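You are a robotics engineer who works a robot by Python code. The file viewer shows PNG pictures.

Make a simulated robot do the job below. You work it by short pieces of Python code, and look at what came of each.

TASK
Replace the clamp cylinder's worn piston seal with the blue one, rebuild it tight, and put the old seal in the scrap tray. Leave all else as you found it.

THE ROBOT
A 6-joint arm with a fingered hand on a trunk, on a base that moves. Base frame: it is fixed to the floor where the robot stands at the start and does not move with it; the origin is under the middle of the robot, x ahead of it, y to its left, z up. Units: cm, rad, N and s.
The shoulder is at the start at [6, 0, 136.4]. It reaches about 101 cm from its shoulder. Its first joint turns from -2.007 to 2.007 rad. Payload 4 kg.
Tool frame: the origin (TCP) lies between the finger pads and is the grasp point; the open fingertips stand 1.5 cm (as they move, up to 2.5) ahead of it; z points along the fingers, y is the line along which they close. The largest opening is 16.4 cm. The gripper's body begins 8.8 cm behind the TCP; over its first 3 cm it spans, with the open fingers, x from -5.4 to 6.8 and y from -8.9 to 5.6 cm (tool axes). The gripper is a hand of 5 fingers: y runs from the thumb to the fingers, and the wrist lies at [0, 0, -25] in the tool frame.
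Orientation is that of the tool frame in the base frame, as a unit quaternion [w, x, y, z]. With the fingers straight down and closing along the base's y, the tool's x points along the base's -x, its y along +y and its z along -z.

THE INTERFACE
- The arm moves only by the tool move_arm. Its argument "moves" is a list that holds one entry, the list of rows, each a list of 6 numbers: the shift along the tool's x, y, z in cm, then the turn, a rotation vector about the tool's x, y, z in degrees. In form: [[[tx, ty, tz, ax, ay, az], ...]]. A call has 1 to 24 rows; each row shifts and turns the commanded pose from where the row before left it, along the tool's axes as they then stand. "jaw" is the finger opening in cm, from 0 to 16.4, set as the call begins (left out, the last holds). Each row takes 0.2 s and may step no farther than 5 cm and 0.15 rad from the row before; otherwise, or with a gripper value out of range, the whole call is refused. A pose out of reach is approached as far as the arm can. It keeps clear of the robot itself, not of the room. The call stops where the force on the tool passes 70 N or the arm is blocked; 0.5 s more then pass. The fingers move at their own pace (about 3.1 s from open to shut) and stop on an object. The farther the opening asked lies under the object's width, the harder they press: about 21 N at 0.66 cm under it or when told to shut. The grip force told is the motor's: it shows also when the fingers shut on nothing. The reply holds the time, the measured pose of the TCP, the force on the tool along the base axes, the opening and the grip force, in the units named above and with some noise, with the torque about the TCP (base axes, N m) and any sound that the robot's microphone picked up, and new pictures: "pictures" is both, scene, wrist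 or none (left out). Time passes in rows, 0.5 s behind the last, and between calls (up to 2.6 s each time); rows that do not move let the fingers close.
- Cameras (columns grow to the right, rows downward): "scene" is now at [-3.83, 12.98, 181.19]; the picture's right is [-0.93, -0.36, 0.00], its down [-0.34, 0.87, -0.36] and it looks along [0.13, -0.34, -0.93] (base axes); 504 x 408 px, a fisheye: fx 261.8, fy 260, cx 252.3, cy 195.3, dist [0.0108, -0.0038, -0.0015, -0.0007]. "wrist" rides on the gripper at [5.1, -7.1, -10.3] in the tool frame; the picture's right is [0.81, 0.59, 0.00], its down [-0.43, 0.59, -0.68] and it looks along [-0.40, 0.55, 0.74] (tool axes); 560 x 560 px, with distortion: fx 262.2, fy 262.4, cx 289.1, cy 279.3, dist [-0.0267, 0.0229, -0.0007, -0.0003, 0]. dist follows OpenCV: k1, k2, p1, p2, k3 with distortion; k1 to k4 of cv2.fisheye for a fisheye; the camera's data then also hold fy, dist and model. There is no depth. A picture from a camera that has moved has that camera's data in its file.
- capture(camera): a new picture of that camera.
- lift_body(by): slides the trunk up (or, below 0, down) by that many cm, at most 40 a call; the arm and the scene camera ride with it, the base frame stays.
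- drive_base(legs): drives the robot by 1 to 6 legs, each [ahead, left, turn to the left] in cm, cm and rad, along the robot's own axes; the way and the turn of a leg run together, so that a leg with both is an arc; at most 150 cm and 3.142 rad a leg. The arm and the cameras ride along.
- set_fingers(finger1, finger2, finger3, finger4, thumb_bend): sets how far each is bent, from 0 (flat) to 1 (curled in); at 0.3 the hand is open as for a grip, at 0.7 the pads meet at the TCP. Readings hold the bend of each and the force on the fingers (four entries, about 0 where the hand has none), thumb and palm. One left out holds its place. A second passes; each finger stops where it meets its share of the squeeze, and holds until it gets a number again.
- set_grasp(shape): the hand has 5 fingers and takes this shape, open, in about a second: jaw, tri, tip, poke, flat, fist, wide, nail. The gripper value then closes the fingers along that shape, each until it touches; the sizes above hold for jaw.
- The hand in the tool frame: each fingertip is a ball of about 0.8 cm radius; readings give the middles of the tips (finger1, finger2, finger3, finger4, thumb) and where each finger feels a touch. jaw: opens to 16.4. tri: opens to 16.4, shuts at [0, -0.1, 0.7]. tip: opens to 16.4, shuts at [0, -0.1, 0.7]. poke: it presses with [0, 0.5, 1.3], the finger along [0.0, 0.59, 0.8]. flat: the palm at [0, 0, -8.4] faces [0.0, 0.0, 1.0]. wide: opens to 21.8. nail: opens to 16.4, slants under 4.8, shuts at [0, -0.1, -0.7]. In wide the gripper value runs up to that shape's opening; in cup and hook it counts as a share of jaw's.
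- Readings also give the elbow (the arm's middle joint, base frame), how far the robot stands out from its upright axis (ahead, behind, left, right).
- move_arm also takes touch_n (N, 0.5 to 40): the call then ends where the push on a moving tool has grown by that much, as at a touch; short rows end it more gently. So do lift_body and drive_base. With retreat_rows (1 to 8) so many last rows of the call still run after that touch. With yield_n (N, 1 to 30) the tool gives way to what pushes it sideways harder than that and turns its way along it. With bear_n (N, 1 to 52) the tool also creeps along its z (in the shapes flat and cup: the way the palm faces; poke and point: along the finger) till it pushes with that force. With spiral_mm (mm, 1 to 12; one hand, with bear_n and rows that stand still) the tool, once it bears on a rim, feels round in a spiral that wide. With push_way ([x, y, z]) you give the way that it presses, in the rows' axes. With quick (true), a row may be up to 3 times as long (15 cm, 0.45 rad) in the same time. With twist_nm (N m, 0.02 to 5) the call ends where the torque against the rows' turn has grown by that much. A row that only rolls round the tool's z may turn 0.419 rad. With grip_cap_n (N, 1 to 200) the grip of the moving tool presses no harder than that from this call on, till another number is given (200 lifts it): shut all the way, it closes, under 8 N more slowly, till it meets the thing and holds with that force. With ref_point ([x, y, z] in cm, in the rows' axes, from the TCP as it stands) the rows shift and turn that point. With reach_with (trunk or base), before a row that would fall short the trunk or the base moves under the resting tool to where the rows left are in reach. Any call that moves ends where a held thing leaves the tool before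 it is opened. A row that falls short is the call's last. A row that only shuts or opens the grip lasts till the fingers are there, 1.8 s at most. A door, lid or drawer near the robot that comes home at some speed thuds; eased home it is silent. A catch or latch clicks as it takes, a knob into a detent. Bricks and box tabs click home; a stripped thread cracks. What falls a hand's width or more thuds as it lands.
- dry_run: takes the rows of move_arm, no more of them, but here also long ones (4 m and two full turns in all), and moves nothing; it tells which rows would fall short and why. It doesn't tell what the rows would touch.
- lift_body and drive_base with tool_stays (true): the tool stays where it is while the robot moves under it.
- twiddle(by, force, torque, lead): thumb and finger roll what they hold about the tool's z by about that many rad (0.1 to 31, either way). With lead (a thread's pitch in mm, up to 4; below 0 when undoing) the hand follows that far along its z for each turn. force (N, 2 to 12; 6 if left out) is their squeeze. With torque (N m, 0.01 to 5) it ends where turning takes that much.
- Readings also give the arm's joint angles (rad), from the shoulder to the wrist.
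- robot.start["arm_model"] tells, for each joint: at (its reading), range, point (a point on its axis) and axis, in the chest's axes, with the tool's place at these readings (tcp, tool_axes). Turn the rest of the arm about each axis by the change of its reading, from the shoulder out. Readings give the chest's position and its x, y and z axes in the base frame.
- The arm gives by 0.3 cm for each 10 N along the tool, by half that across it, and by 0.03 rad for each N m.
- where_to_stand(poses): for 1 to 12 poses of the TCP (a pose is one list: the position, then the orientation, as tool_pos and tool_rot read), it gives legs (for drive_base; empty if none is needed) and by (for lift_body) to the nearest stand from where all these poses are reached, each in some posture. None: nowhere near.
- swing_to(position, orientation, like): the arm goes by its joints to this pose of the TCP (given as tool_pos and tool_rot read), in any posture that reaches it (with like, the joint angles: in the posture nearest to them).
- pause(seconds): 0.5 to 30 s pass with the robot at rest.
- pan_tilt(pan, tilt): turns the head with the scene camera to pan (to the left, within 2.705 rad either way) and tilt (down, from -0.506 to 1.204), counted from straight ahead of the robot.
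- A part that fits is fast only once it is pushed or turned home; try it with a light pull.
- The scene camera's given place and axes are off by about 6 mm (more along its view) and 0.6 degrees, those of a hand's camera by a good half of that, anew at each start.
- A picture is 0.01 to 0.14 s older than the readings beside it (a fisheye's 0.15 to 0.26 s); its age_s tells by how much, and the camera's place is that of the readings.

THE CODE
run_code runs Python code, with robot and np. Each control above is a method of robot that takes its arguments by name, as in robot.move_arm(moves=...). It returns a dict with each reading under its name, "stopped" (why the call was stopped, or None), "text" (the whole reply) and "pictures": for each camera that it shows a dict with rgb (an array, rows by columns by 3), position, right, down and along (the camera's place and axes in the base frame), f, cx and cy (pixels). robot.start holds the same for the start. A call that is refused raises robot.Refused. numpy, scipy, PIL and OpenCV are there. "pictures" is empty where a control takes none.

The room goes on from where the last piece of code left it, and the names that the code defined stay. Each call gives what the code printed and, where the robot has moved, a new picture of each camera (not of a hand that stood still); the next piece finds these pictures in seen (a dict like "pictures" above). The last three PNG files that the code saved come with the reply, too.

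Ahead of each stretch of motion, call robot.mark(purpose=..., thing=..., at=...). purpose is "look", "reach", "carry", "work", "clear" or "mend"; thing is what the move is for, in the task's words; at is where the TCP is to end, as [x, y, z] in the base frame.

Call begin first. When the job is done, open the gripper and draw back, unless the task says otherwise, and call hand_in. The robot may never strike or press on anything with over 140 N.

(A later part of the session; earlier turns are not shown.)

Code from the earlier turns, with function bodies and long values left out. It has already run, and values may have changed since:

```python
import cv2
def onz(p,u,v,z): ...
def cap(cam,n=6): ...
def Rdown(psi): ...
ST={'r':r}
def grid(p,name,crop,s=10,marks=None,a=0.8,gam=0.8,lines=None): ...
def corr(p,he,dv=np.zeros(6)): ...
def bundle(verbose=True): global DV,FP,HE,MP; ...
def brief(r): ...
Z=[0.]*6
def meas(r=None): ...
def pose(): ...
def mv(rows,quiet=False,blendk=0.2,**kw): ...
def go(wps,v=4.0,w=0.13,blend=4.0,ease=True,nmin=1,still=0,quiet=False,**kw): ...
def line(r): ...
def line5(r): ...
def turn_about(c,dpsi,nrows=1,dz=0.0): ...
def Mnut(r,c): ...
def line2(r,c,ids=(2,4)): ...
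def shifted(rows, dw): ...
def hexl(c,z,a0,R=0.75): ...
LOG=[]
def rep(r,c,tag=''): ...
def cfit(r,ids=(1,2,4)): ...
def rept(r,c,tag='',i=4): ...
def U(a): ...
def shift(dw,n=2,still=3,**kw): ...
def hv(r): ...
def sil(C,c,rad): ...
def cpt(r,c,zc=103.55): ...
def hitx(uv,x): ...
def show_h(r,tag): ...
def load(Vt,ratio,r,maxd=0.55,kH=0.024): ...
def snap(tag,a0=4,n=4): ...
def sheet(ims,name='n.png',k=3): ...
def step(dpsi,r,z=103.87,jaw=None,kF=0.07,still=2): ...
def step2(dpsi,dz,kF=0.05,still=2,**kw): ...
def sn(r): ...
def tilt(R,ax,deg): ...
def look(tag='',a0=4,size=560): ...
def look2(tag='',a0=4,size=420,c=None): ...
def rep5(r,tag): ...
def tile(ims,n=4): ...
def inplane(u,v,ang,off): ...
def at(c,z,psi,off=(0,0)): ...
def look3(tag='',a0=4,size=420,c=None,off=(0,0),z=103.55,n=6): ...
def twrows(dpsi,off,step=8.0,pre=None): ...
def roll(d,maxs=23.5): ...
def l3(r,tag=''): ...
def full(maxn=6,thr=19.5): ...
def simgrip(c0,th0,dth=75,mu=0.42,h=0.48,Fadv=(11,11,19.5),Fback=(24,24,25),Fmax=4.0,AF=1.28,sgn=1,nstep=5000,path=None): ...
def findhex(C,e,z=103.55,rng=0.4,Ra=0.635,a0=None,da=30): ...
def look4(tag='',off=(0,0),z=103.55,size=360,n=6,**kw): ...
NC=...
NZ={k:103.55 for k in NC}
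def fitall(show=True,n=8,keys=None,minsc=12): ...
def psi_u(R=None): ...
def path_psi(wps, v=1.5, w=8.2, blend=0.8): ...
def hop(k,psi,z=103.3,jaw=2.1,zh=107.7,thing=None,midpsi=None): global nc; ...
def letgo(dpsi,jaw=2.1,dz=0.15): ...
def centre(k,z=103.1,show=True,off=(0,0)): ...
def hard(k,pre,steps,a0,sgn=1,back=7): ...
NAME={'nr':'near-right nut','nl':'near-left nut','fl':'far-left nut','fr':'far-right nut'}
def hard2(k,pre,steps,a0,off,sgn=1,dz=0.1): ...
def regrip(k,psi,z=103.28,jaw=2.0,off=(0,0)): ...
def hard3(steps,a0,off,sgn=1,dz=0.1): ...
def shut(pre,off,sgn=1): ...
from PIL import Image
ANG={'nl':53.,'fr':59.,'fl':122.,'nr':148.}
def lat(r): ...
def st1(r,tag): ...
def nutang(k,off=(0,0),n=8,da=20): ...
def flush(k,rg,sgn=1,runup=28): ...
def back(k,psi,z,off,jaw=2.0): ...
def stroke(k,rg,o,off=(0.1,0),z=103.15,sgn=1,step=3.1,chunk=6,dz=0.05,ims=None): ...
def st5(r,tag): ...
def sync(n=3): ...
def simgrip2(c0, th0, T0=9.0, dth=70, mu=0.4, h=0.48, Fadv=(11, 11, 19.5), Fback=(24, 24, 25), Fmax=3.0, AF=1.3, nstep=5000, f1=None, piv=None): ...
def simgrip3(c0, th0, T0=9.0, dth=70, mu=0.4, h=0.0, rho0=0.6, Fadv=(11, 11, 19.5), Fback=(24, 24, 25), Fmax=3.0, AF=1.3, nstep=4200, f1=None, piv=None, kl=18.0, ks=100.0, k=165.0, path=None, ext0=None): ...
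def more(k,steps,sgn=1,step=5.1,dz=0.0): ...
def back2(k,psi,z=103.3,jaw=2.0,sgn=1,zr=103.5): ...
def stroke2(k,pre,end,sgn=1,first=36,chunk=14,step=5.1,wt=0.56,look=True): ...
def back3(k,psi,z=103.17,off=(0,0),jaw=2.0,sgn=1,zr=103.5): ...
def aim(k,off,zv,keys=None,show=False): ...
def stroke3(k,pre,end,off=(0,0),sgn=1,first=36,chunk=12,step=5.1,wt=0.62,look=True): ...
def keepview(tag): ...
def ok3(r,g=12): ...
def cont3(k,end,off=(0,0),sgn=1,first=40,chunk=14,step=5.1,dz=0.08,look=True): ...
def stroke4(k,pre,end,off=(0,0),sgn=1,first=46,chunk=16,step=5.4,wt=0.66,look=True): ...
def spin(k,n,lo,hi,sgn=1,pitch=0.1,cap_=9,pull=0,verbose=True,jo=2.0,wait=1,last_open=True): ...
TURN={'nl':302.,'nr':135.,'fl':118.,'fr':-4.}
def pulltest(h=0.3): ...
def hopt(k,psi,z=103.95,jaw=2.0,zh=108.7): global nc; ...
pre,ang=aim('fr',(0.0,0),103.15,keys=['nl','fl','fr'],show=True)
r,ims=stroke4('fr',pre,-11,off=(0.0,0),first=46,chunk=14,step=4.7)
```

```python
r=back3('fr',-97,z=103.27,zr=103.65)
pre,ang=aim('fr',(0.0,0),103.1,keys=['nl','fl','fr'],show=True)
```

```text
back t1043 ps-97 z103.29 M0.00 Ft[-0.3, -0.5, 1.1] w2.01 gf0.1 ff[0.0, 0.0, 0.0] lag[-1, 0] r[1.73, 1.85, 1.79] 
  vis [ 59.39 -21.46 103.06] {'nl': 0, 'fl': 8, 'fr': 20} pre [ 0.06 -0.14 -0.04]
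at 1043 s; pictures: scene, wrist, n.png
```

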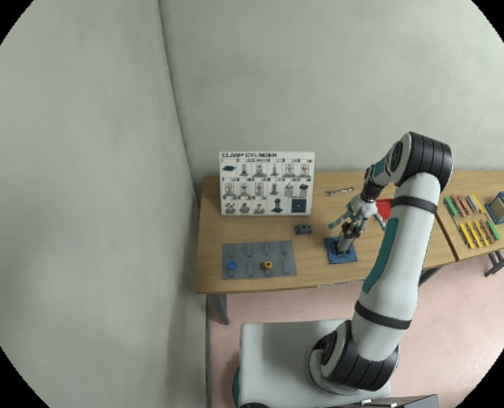

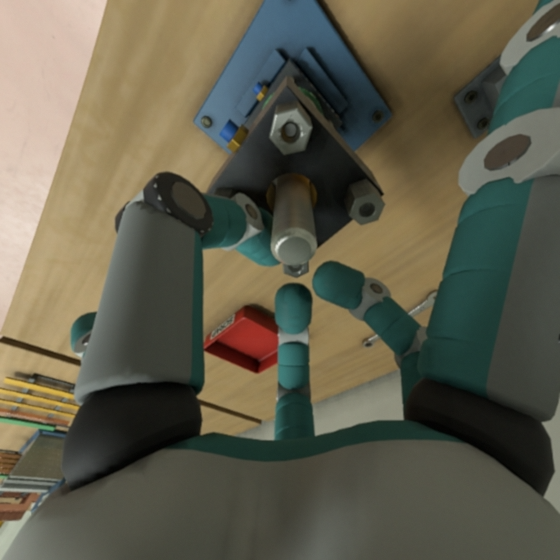

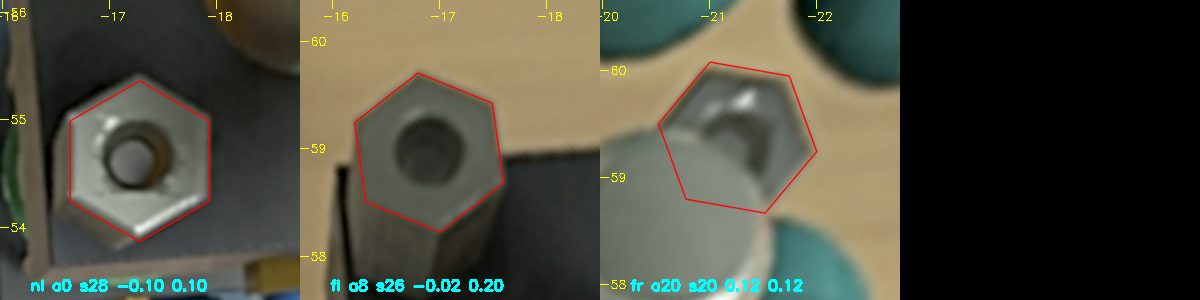

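```python
ANG['fr']=80.;pre[2]=-0.09;pre[1]=-0.08;pre[0]=0.02
r,ims=stroke4('fr',pre,-11,off=(0.03,0),first=46,chunk=14,step=4.7)
if ims: sheet(ims,k=4)
```

```text
grip t1045 ps-97 z103.44 M-0.04 Ft[-0.7, 2.2, -1.5] w0.68 gf20.6 ff[12.9, 11.6, 17.2] lag[-3, 3] r[1.28, 1.28, 1.13] 
  run t1047 ps-51 z103.44 M-0.18 Ft[-0.9, 0.2, -4.8] w0.61 gf20.9 ff[16.1, 11.5, 21.1] lag[17, 8] r[1.39, 1.32, 1.13] 
  tw t1048 ps-37 z103.48 M-0.14 Ft[-3.2, 0.6, -4.7] w0.68 gf20.9 ff[18.9, 11.9, 21.0] lag[16, 9] r[1.43, 1.21, 1.13] 
  tw t1049 ps-23 z103.51 M-0.13 Ft[-3.4, 0.6, -4.9] w0.67 gf20.8 ff[21.7, 10.7, 22.2] lag[16, 0] r[1.43, 1.17, 1.13] 
  tw t1050 ps-11 z103.42 M-0.14 Ft[-2.6, 0.0, -4.6] w0.67 gf20.6 ff[22.1, 9.2, 23.6] lag[14, -3] r[1.43, 1.11, 1.13]
at 1050 s; pictures: scene, wrist, n.png
```

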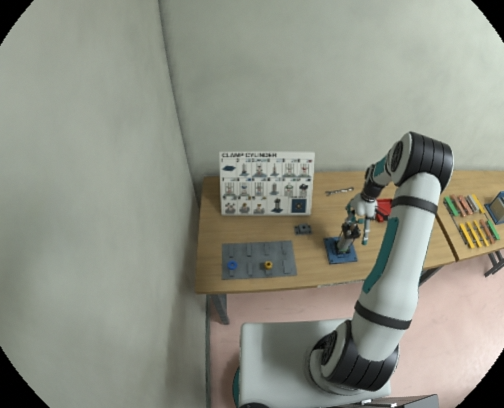

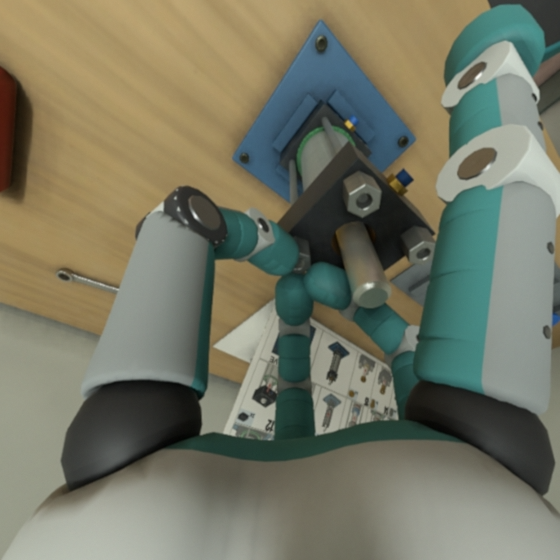

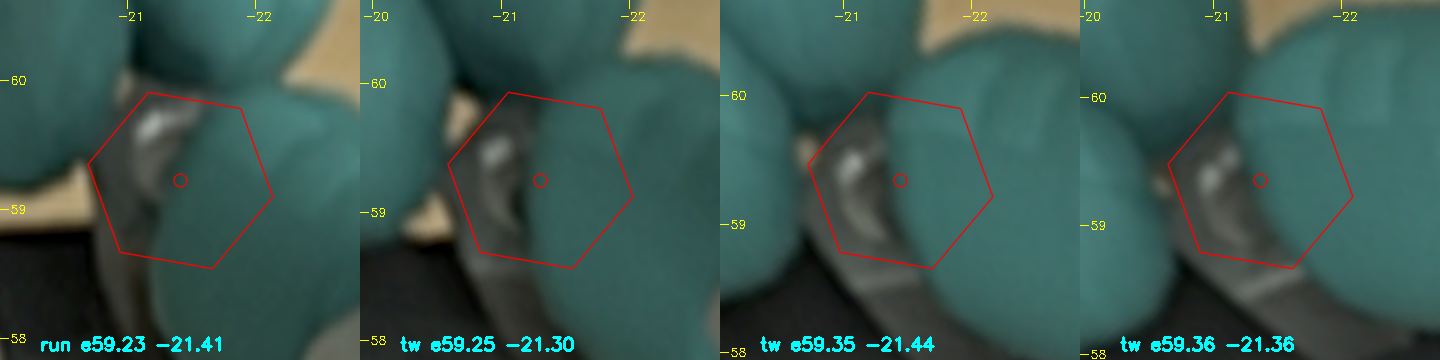

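```python
r=back3('fr',-97,z=103.33,zr=103.65)
pre,ang=aim('fr',(0.03,0),103.16,keys=['nl','fl','fr'],show=False);pre[2]=np.clip(pre[2],-0.05,0.05);pre[1]*=0.6
ANG['fr']=112.+(ang['fr']-112+30)%60-30;print(ANG)
r,ims=stroke4('fr',pre,-11,off=(0.03,0),first=44,chunk=14,step=4.7)
if ims: sheet(ims,k=4)
```

```text
back t1054 ps-97 z103.22 M-0.01 Ft[0.5, -0.9, 0.7] w1.91 gf0.0 ff[0.0, 0.1, 0.0] lag[-1, -1] r[1.92, 1.71, 1.8] 
  vis [ 59.31 -21.52 103.16] {'nl': 0, 'fl': 4, 'fr': 50} pre [ 0.1  -0.07  0.  ]
{'nl': 182.0, 'fr': 110.0, 'fl': 122.0, 'nr': 148.0}
  grip t1057 ps-97 z103.45 M0.01 Ft[-0.3, 1.9, -2.9] w0.72 gf17.6 ff[10.6, 8.1, 13.1] lag[0, 1] r[1.35, 1.21, 1.18] 
  run t1058 ps-53 z103.38 M-0.14 Ft[-2.7, 1.5, -4.8] w0.68 gf20.8 ff[14.2, 12.9, 19.4] lag[12, 16] r[1.32, 1.29, 1.18] 
  tw t1059 ps-39 z103.37 M-0.09 Ft[-1.4, 1.5, -3.8] w0.67 gf20.9 ff[14.8, 12.8, 19.2] lag[5, -2] r[1.31, 1.22, 1.16] 
  tw t1060 ps-25 z103.38 M-0.06 Ft[-2.8, 1.2, -4.4] w0.67 gf20.8 ff[15.4, 11.5, 19.9] lag[0, -5] r[1.18, 1.15, 1.2] 
  tw t1061 ps-11 z103.39 M-0.09 Ft[-2.1, 1.2, -4.2] w0.67 gf21.1 ff[15.3, 11.3, 20.3] lag[1, -5] r[1.3, 1.15, 1.2]
at 1061 s; pictures: scene, wrist, n.png
```

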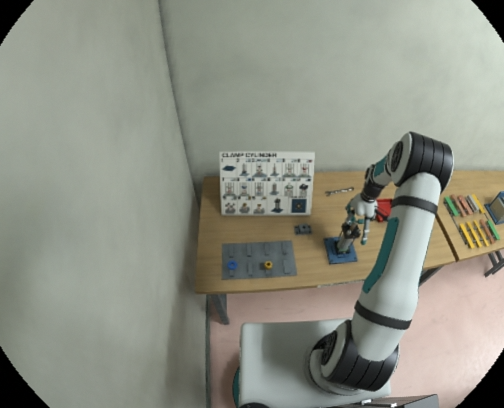

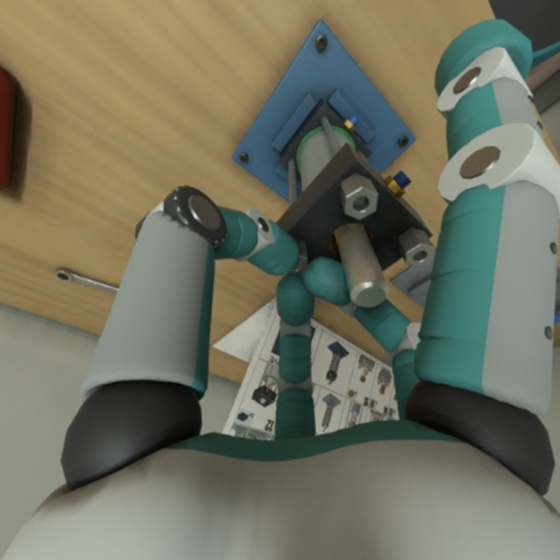

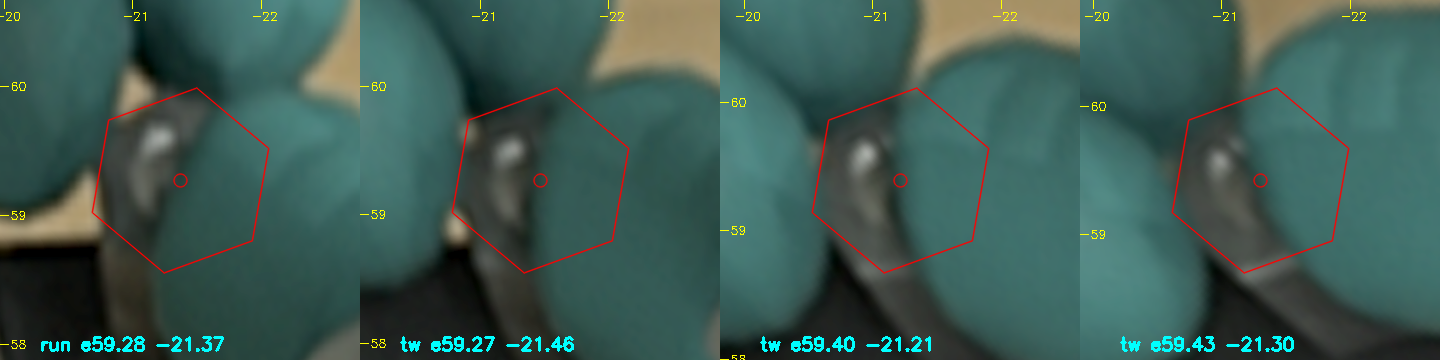

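```python
r=back3('fr',-97,z=103.33,zr=103.65)
pre,ang=aim('fr',(0.0,0),103.17,keys=['nl','fl','fr'],show=False);pre[2]=np.clip(pre[2],-0.05,0.05);pre[1]*=0.6
ANG['fr']=170.+(ang['fr']-170+30)%60-30;print(ANG)
r,ims=stroke4('fr',pre,-11,off=(0.0,0),first=46,chunk=40,step=7,look=False)
```

```text
back t1065 ps-97 z103.34 M0.00 Ft[-0.1, -0.8, 0.3] w1.99 gf0.0 ff[0.0, 0.0, 0.1] lag[1, 0] r[1.93, 1.8, 1.78] 
  vis [ 59.3  -21.48 103.26] {'nl': 0, 'fl': 8, 'fr': 50} pre [ 0.1  -0.05  0.09]
{'nl': 182.0, 'fr': 170.0, 'fl': 122.0, 'nr': 148.0}
  grip t1068 ps-97 z103.42 M0.00 Ft[-0.6, -1.1, -3.7] w0.61 gf17.2 ff[10.4, 7.5, 16.5] lag[1, 0] r[1.34, 1.2, 1.07] 
  run t1070 ps-51 z103.43 M-0.06 Ft[-0.1, -0.9, -5.1] w0.61 gf21.1 ff[13.9, 11.3, 22.6] lag[4, 0] r[1.4, 1.2, 1.07] 
  tw t1071 ps-11 z103.29 M-0.02 Ft[-0.7, -1.3, -6.3] w0.61 gf21.0 ff[14.5, 11.3, 23.7] lag[4, 0] r[1.4, 1.2, 1.07]
at 1071 s; pictures: scene, wrist
```

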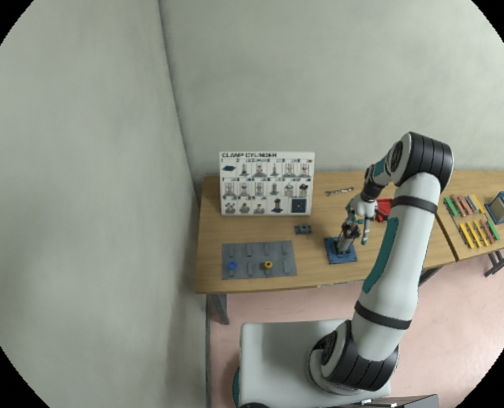

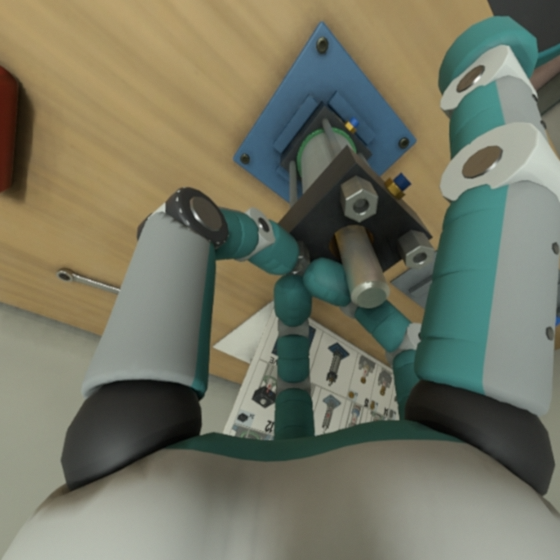

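```python
import inspect
hits=[]
for k,v in list(globals().items()):
    if isinstance(v,dict) and 'text' in v and isinstance(v['text'],str) and ('roll' in v['text'] or 'stroke' in v['text']): hits.append((k,v['text'][-500:]))
for t,r in LOG:
    if 'roll' in r['text'] or 'stroke' in r['text']: hits.append((t,r['text'][-500:]))
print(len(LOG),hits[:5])
import linecache
src=[ (k,''.join(v[2])) for k,v in linecache.cache.items() if len(v)==4 and 'twiddle' in ''.join(v[2])]
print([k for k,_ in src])
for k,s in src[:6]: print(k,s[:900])
S=cap('scene',3);W=cap('wrist',3)
Image.fromarray(cv2.resize(S['rgb'],None,fx=2.5,fy=2.5,interpolation=cv2.INTER_CUBIC)).save('s.png');Image.fromarray(cv2.resize(W['rgb'],None,fx=1.6,fy=1.6,interpolation=cv2.INTER_CUBIC)).save('w.png')
```

```text
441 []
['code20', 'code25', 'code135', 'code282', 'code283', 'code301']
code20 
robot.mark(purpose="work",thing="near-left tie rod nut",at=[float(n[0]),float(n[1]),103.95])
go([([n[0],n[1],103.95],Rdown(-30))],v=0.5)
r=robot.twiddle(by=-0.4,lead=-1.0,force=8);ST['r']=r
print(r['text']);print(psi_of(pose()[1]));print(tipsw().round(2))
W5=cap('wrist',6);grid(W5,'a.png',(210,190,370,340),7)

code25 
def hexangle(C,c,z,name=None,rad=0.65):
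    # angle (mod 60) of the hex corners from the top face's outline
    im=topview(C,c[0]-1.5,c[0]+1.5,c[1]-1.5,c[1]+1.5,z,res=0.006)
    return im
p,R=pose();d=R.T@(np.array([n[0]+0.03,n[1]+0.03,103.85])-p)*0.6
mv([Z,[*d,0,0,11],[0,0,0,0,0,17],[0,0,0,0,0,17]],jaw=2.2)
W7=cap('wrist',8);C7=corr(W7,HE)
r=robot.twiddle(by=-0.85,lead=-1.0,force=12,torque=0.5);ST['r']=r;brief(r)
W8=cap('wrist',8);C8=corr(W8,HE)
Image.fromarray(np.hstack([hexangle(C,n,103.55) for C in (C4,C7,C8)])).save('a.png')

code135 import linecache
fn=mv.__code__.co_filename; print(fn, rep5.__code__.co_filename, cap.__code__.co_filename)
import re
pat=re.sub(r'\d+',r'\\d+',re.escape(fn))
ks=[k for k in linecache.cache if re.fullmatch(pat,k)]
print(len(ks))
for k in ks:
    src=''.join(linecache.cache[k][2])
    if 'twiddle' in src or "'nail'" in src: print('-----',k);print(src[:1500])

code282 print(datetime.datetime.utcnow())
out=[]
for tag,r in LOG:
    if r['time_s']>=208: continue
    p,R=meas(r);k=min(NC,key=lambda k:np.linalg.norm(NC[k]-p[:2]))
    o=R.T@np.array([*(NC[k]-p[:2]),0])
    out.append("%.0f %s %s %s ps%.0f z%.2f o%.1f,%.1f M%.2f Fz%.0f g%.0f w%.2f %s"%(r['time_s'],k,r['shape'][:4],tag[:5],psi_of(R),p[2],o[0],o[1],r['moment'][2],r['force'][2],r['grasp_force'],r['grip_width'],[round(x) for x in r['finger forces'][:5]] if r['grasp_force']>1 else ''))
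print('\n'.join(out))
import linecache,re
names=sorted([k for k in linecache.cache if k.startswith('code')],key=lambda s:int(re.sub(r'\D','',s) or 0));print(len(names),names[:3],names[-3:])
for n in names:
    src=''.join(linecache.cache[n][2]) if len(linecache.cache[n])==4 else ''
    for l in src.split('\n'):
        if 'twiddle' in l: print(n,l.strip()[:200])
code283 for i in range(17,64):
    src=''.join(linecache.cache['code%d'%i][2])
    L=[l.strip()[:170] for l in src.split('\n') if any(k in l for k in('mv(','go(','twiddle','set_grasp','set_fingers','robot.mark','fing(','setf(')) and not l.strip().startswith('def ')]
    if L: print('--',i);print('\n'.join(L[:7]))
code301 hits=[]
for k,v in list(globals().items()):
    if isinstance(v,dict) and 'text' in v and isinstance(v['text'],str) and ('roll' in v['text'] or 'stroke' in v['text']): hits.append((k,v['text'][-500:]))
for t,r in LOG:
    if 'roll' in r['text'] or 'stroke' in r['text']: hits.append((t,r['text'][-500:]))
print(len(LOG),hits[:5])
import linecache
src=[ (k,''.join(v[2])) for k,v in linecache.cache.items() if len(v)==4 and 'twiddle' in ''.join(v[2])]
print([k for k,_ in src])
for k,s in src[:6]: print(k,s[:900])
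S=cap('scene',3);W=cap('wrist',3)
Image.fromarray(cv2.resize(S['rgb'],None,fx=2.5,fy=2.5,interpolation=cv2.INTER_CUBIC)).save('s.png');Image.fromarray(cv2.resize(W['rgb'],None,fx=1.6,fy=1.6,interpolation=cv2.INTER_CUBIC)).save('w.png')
at 1071 s; pictures: s.png, w.png
```

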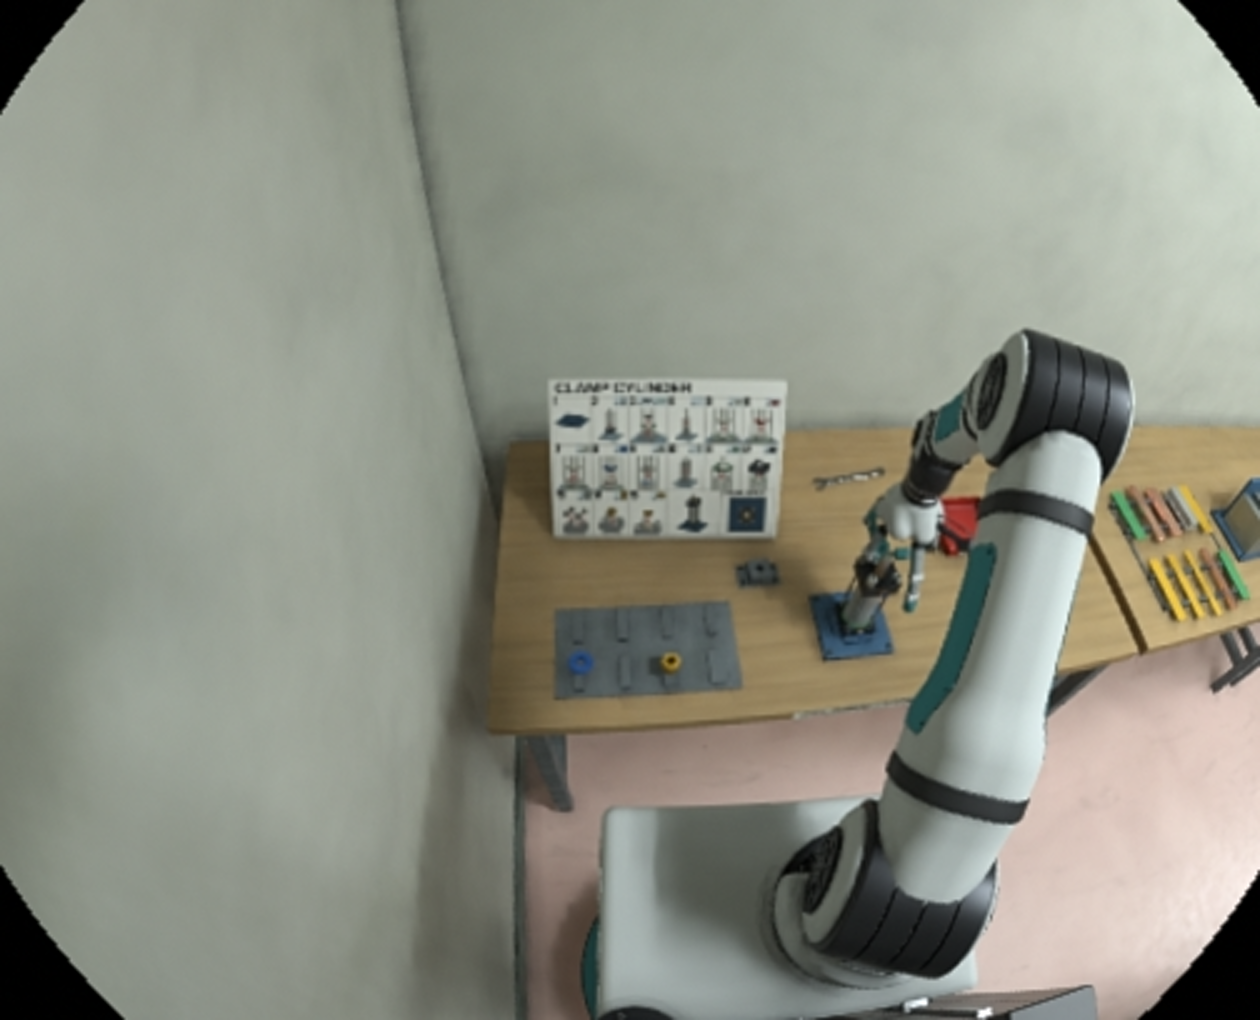

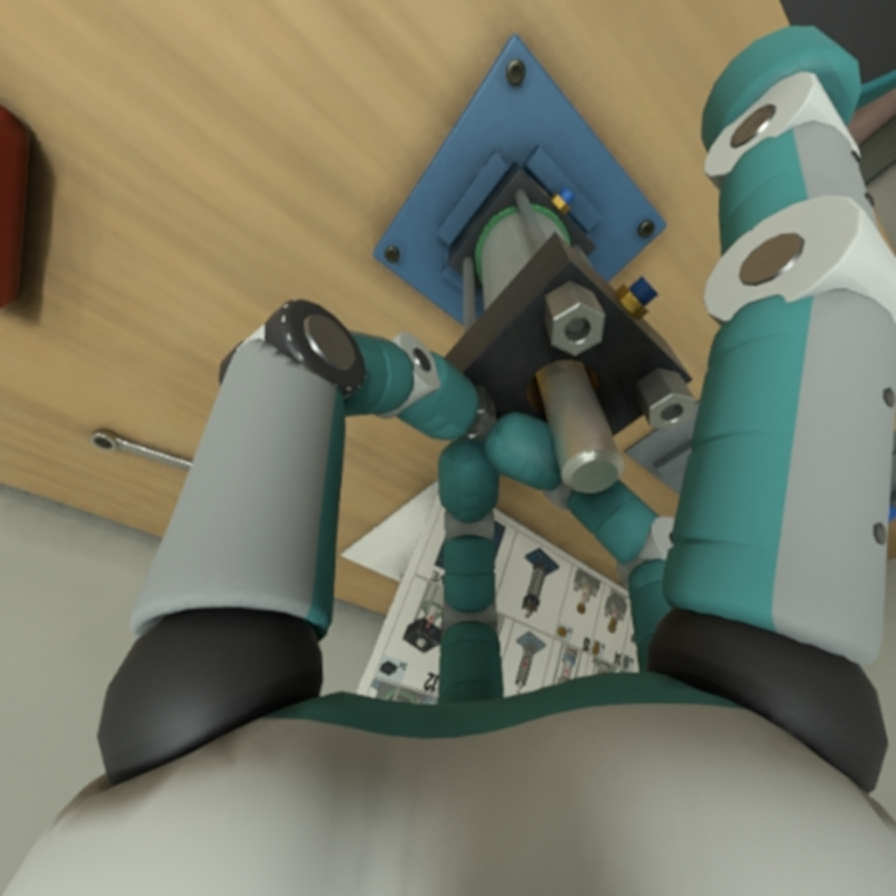

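```python
k='fr';nc=NC[k].copy();ST['rng']=(-94,-16)
robot.mark(purpose='reach',thing=NAME[k],at=[float(nc[0]),float(nc[1]),104.0])
r=mv([[0,0,0,0,0,2],[0,0,-0.15,0,0,2],[0,0,-0.2,0,0,2]],jaw=2.1,quiet=True,blendk=0)
r=go([at(nc,104.6,-55)],v=0.6,w=0.147,blend=0.05,ease=False,quiet=True);st1(r,'up')
r=robot.set_grasp(shape='tip');ST['r']=r
r=mv([Z]*9,jaw=2.0,grip_cap_n=9,quiet=True);st1(r,'closing')
r=go([at(nc,104.3,-70),at(nc,104.0,-94)],v=0.6,w=0.147,blend=0.05,quiet=True);st1(r,'start')
r,ok=spin(k,3,-94,-16,last_open=False)
W=cap('wrist',4);grid(corr(W,HE),'a.png',(230,150,450,330),5)
```

```text
up t1074 ps-55 z104.67 M0.01 Ft[0.6, 0.4, -0.3] w2.14 gf0.1 ff[0.1, 0.0, 0.0] lag[-1, -2] r[1.85, 1.94, 1.95] 
  closing t1080 ps-55 z104.65 M-0.02 Ft[0.2, -0.7, 1.0] w2.11 gf0.1 ff[0.1, 0.0, 0.1] lag[3, -1] r[1.81, 1.86, 1.81] 
  start t1082 ps-94 z104.04 M0.00 Ft[0.4, -0.3, 0.7] w2.11 gf0.0 ff[0.1, 0.0, 0.0] lag[3, -1] r[1.81, 1.86, 1.81] 
  s0 t1084 ps-16 z104.05 M0.02 Ft[-1.6, 0.7, -0.5] w0.94 gf6.2 ff[6.8, 3.9, 7.6] lag[7, 2] r[1.37, 1.1, 1.13] 
  s1 t1088 ps-16 z104.00 M0.00 Ft[-1.1, -0.3, 0.8] w0.89 gf6.3 ff[7.0, 4.4, 8.2] lag[6, 0] r[1.25, 1.16, 1.25] 
  s2 t1092 ps-16 z104.06 M-0.04 Ft[-1.5, 2.4, 0.4] w0.94 gf9.0 ff[7.4, 5.0, 6.2] lag[6, 8] r[1.14, 1.02, 1.37]
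at 1092 s; pictures: scene, wrist, a.png
```

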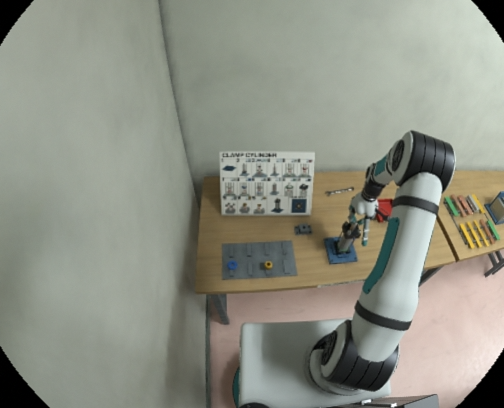

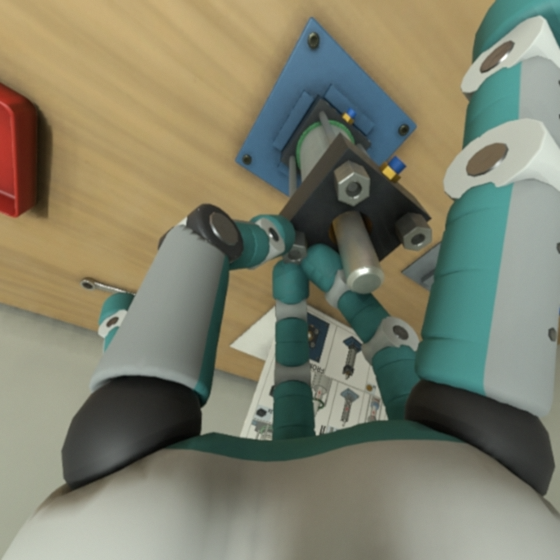

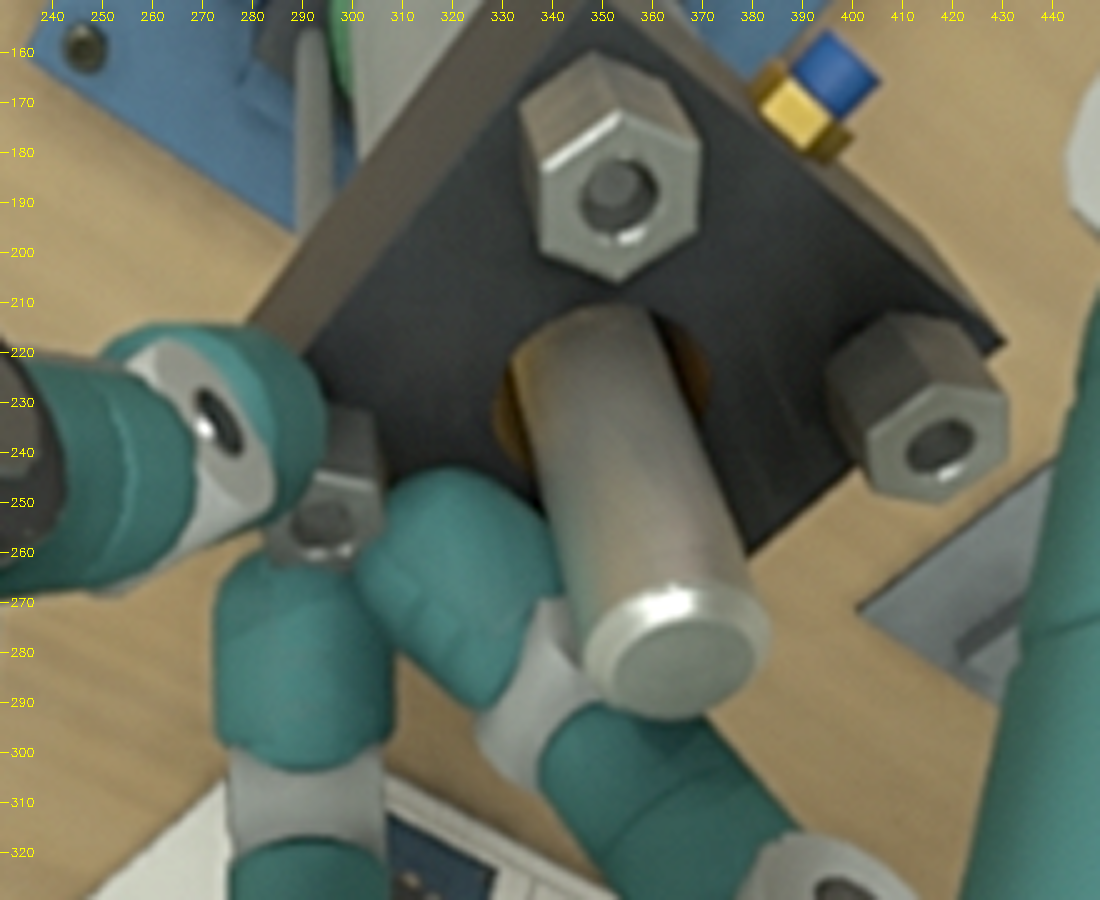

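```python
TURN['fr']=395.
def reopen(a,z,jo=2.0):
    p,R=pose();dz=p[2]-z;d=a-psi_u();rows=roll(d,20.5)
    e=R.T@np.array([*(nc-p[:2]),0])*0.5
    r=mv([[e[0],e[1],dz,0,0,0]]+rows,jaw=jo,quiet=True,blendk=0.15);return r
def spinoff(k,lo,hi,groups,m=3,z0=None):
    for g in range(groups):
        z=NZ[k]+0.4
        reopen(lo,z)
        r,ok=spin(k,m,lo,hi,last_open=False,verbose=False)
        if not ok: return 'check'
        TURN[k]+=68*m;NZ[k]+=68*m/360*0.1
        st1(r,'g%d %.0f'%(g,TURN[k]))
        r,F=pulltest()
        if F>-1.3: return 'free?'
    return 'on'
NZ['fr']=103.66
print(spinoff('fr',-94,-16,3))
W=cap('wrist',4);grid(corr(W,HE),'a.png',(230,150,450,330),5)
```

```text
g0 599 t1106 ps-16 z104.05 M0.00 Ft[0.7, -0.5, 0.2] w0.91 gf8.9 ff[5.5, 5.4, 8.9] lag[-1, 2] r[1.17, 1.25, 1.23] 
  pull t1107 ps-16 z104.16 M-0.02 Ft[2.3, -0.2, 5.3] w0.89 gf8.7 ff[4.9, 4.3, 7.4] lag[-9, 2] r[1.12, 1.25, 1.29] 
   mean F [-2.08  0.25 -5.3 ] [None, [0.27, 0.6, 0.71], [-0.52, 0.44, 0.6], None, [-0.1, -0.8, 0.74]]
  g1 803 t1120 ps-16 z104.15 M-0.05 Ft[-0.0, 0.6, 0.3] w1.13 gf6.2 ff[5.6, 5.3, 7.0] lag[2, -2] r[1.28, 1.25, 1.34] 
  pull t1121 ps-16 z104.35 M0.00 Ft[-2.4, 0.6, 3.1] w1.09 gf9.3 ff[4.7, 4.3, 6.1] lag[-1, -9] r[1.3, 1.23, 1.34] 
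   mean F [ 1.35 -0.6  -3.27] [None, [0.49, 0.57, 0.64], [-0.19, 0.64, 0.59], None, [0.21, -0.66, 0.59]]
  g2 1007 t1134 ps-16 z104.22 M0.00 Ft[0.6, -1.1, -0.2] w0.92 gf9.5 ff[5.4, 5.5, 8.1] lag[2, 1] r[1.32, 1.26, 1.34] 
  pull t1134 ps-16 z104.39 M-0.03 Ft[1.0, 0.3, 6.3] w0.92 gf8.6 ff[5.2, 5.0, 7.0] lag[-2, 1] r[1.35, 1.26, 1.34] 
   mean F [ 0.12  0.19 -5.76] [None, [0.48, 0.56, 0.69], [-0.39, 0.59, 0.66], None, [0.09, -0.65, 0.7]]
on
at 1134 s; pictures: scene, wrist, a.png
```

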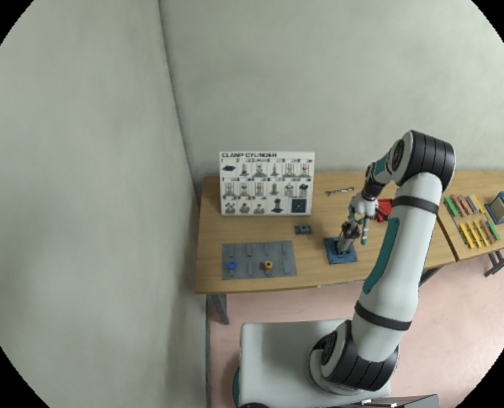

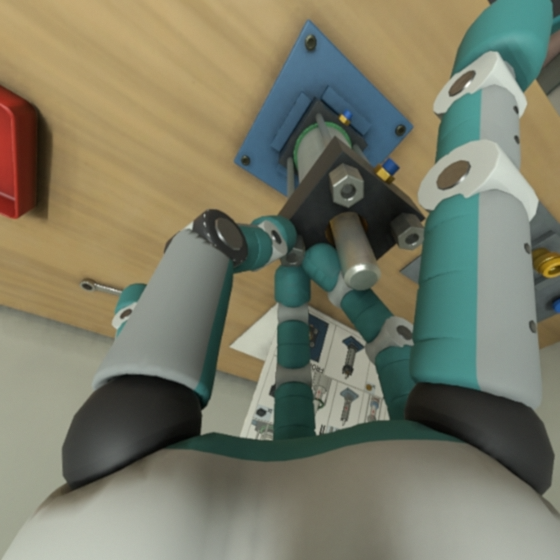

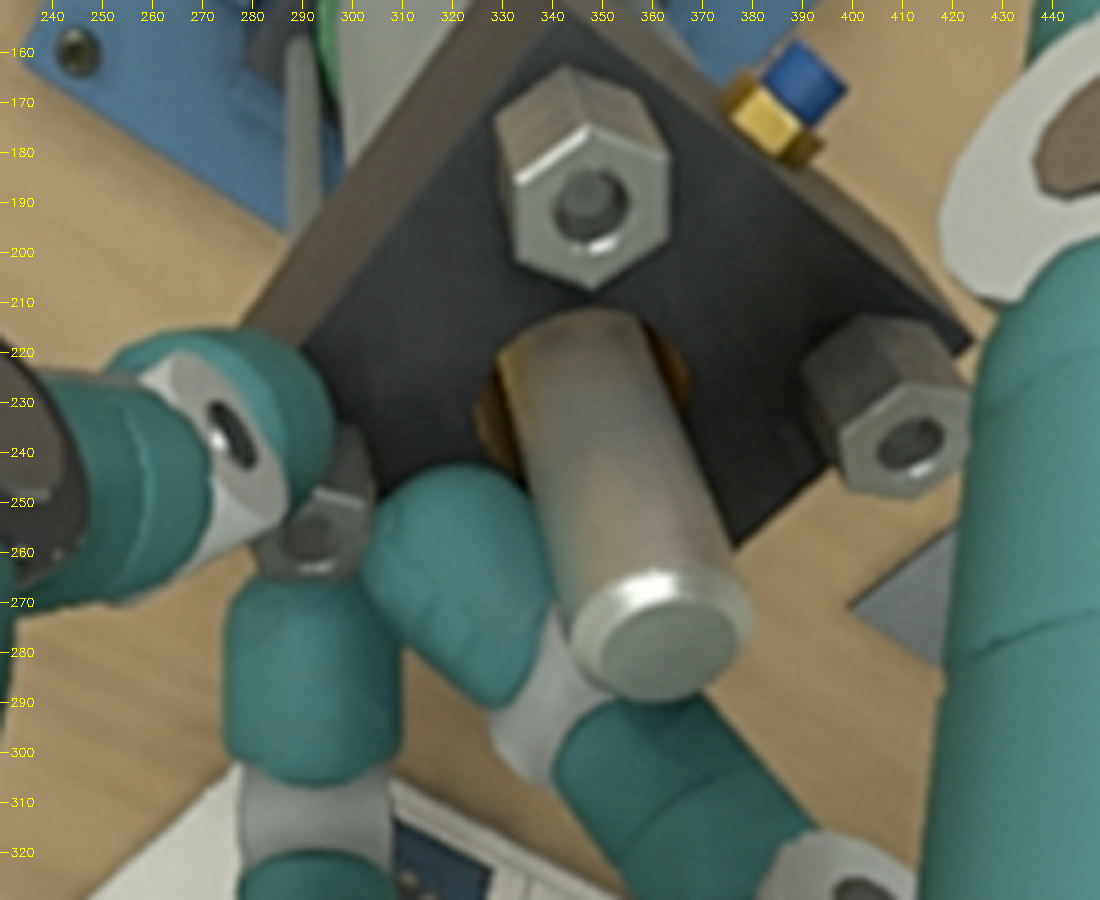

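```python
def spinoff(k,lo,hi,groups,m=3,h=0.22,pitch=0.1):
    for g in range(groups):
        z=NZ[k]+0.4
        reopen(lo,z)
        r,ok=spin(k,m,lo,hi,last_open=False,verbose=False)
        if not ok: return 'check'
        TURN[k]+=68*m;NZ[k]+=68*m/360*pitch
        st1(r,'g%d %.0f'%(g,TURN[k]))
        r,F=pulltest(h)
        if F>-1.2: return 'free?'
    return 'on'
print(spinoff('fr',-94,-16,3))
W=cap('wrist',4);grid(corr(W,HE),'a.png',(230,150,450,330),5)
```

```text
g0 1211 t1147 ps-16 z104.32 M-0.01 Ft[-1.2, 0.5, 0.3] w0.86 gf9.0 ff[5.3, 7.0, 7.8] lag[-1, 4] r[1.32, 1.33, 1.17] 
  pull t1148 ps-16 z104.35 M-0.05 Ft[-0.5, 0.4, 5.0] w0.85 gf8.6 ff[5.0, 6.5, 7.2] lag[-1, 4] r[1.32, 1.33, 1.17] 
   mean F [ 0.65  0.17 -4.17] [None, [0.3, 0.66, 0.68], [-0.44, 0.54, 0.71], None, [-0.13, -0.75, 0.51]]
  g1 1415 t1160 ps-16 z104.29 M-0.02 Ft[-0.1, 0.0, -0.5] w0.9 gf6.8 ff[5.4, 5.8, 8.4] lag[-1, -5] r[1.09, 1.33, 1.23] 
  pull t1161 ps-16 z104.56 M-0.04 Ft[0.1, 0.1, 0.4] w0.98 gf6.3 ff[3.6, 4.9, 6.2] lag[2, -1] r[1.25, 1.27, 1.23] 
   mean F [ 0.46  0.17 -0.37] [None, [0.29, 0.55, 0.55], [-0.52, 0.65, 0.61], None, [-0.23, -0.65, 0.55]]
free?
at 1161 s; pictures: scene, wrist, a.png
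```

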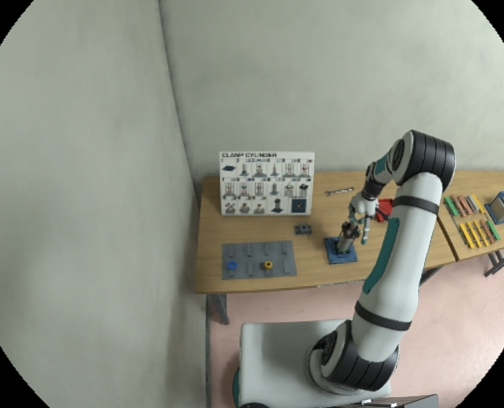

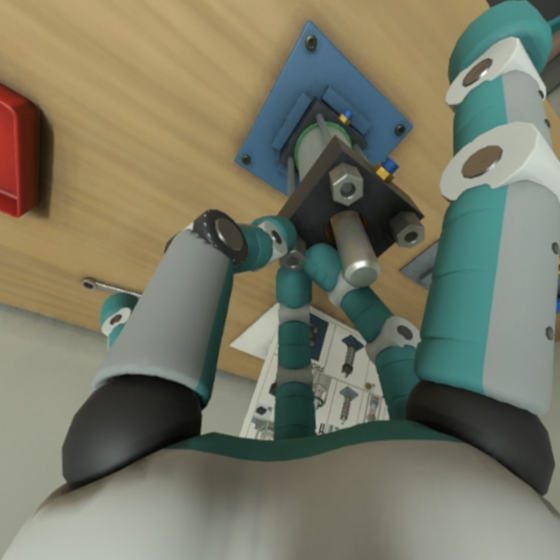

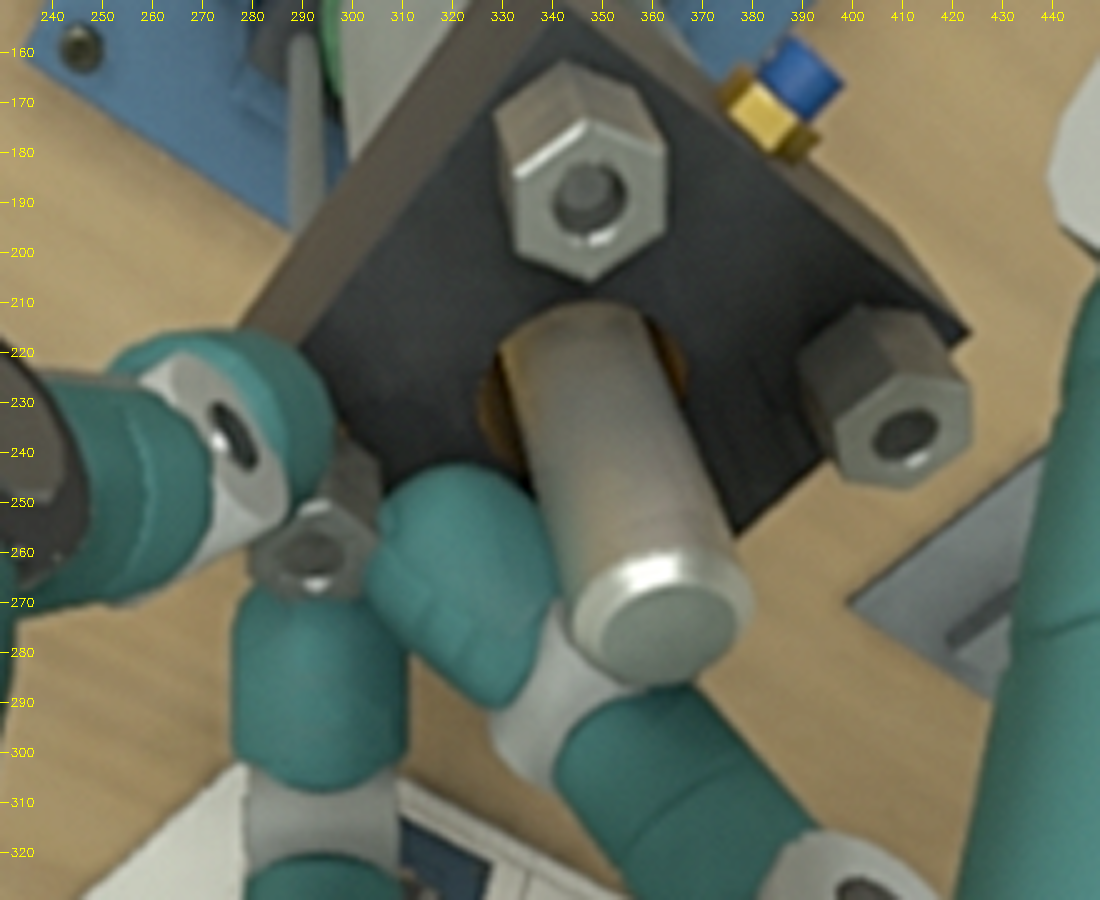

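```python
PK={'fr':(62.,-37.),'fl':(58.,-37.),'nr':(54.,-37.),'nl':(50.,-37.)};PARK={}
robot.mark(purpose='carry',thing=NAME['fr'],at=[62,-37,86.9])
p,R=pose()
r=mv([[0,0,-0.3,0,0,0]]*2+[[0,0,-0.5,0,0,0]]*2,quiet=True,touch_n=4);st1(r,'lift')
print(r['stopped'])
if not r['stopped']:
    p,R=pose()
    r=go([((p[0],p[1],108.8),R),((61.5,-33,108.5),Rdown(-10)),((62,-37,100),Rdown(-5)),((62,-37,88.2),Rdown(-5))],v=3.0,w=0.1,blend=2.0);brief(r)
W=cap('wrist',4);grid(corr(W,HE),'a.png',(200,150,420,330),5)
```

```text
lift t1162 ps-16 z106.11 M-0.02 Ft[-0.3, -0.2, 0.3] w0.92 gf6.5 ff[2.9, 4.7, 6.0] lag[2, -2] r[1.25, 1.33, 1.33] 
None
t 1165.5 p [62.24, -37.0, 88.04] psi -4.7 F [-0.8, 0.1, 0.2] M [0.03, -0.03, 0.0] w 0.92 gf 8.6 ff [0.1, 3.7, 6.7, 0.1, 8.3, 0.0] 
   >> stops so far: 3, the hardest at 118 N
t 1165.5 p [62.24, -37.0, 88.04] psi -4.7 F [-0.8, 0.1, 0.2] M [0.03, -0.03, 0.0] w 0.92 gf 8.6 ff [0.1, 3.7, 6.7, 0.1, 8.3, 0.0] 
   >> stops so far: 3, the hardest at 118 N
at 1165 s; pictures: scene, wrist, a.png
```

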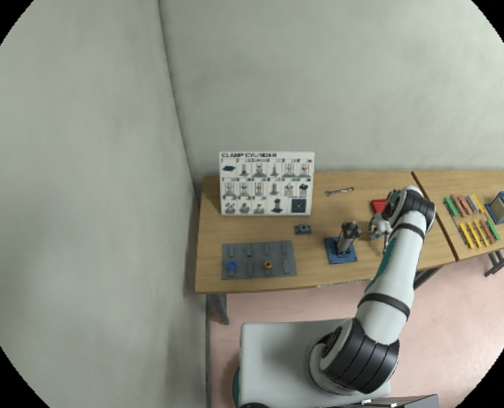

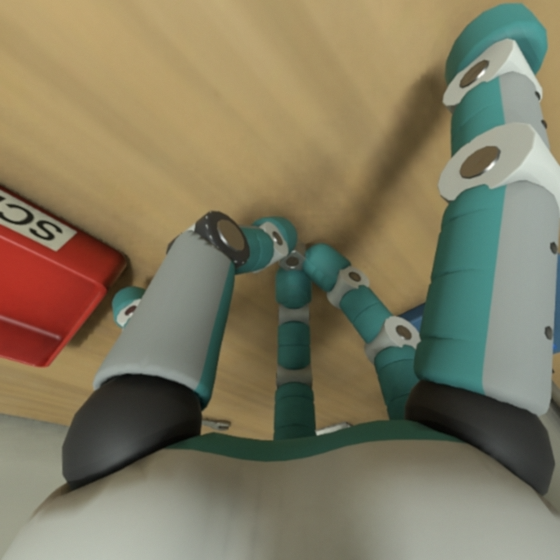

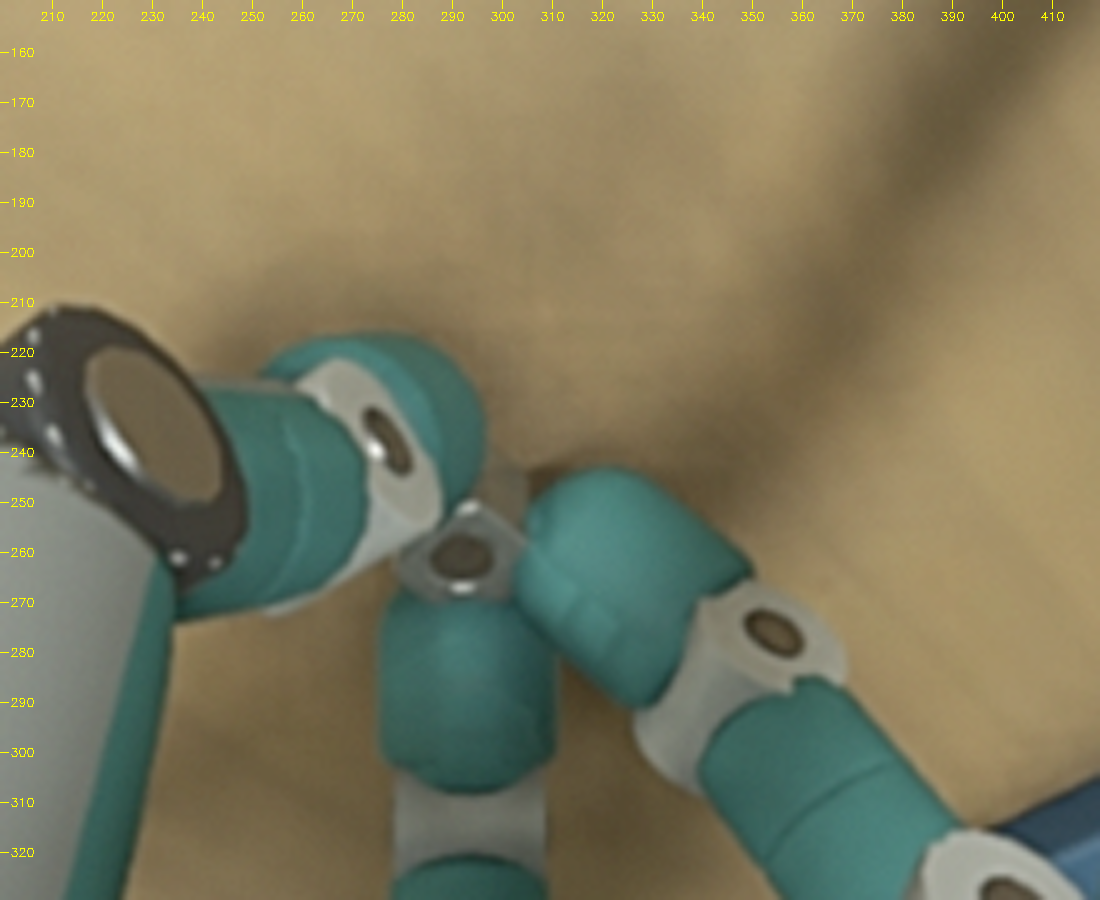

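```python
C=corr(W,HE);WT=C
for z in(85.1,86.5,87.5,88.5): print(z,[onz(C,u,v,z)[:2].round(1).tolist() for u,v in((129,261),(45,366),(0,184),(107,290))])
p,R=meas();print([ (p+R@np.array(t)).round(1).tolist() for t in ST['r']['fingertips']], (p+R@np.array([-11.3,-3.65,-1.1])).round(1))
grid(C,'a.png',(0,170,180,400),5)
S=cap('scene',4);grid(S,'b.png',(320,170,430,280),9)
```

```text
85.1 [[71.9, -42.3], [91.1, -41.3], [71.9, -49.0], [75.6, -42.1]]
86.5 [[70.3, -42.5], [87.5, -41.5], [70.3, -48.5], [73.7, -42.2]]
87.5 [[69.2, -42.6], [84.9, -41.7], [69.2, -48.1], [72.3, -42.4]]
88.5 [[68.1, -42.7], [82.4, -41.9], [68.1, -47.7], [70.9, -42.5]]
[[52.8, -39.3, 87.6], [61.7, -35.9, 87.4], [63.1, -36.0, 87.5], [71.4, -40.8, 87.7], [62.1, -38.2, 87.3]] [ 73.2 -41.6  89.1]
at 1165 s; pictures: a.png, b.png
```

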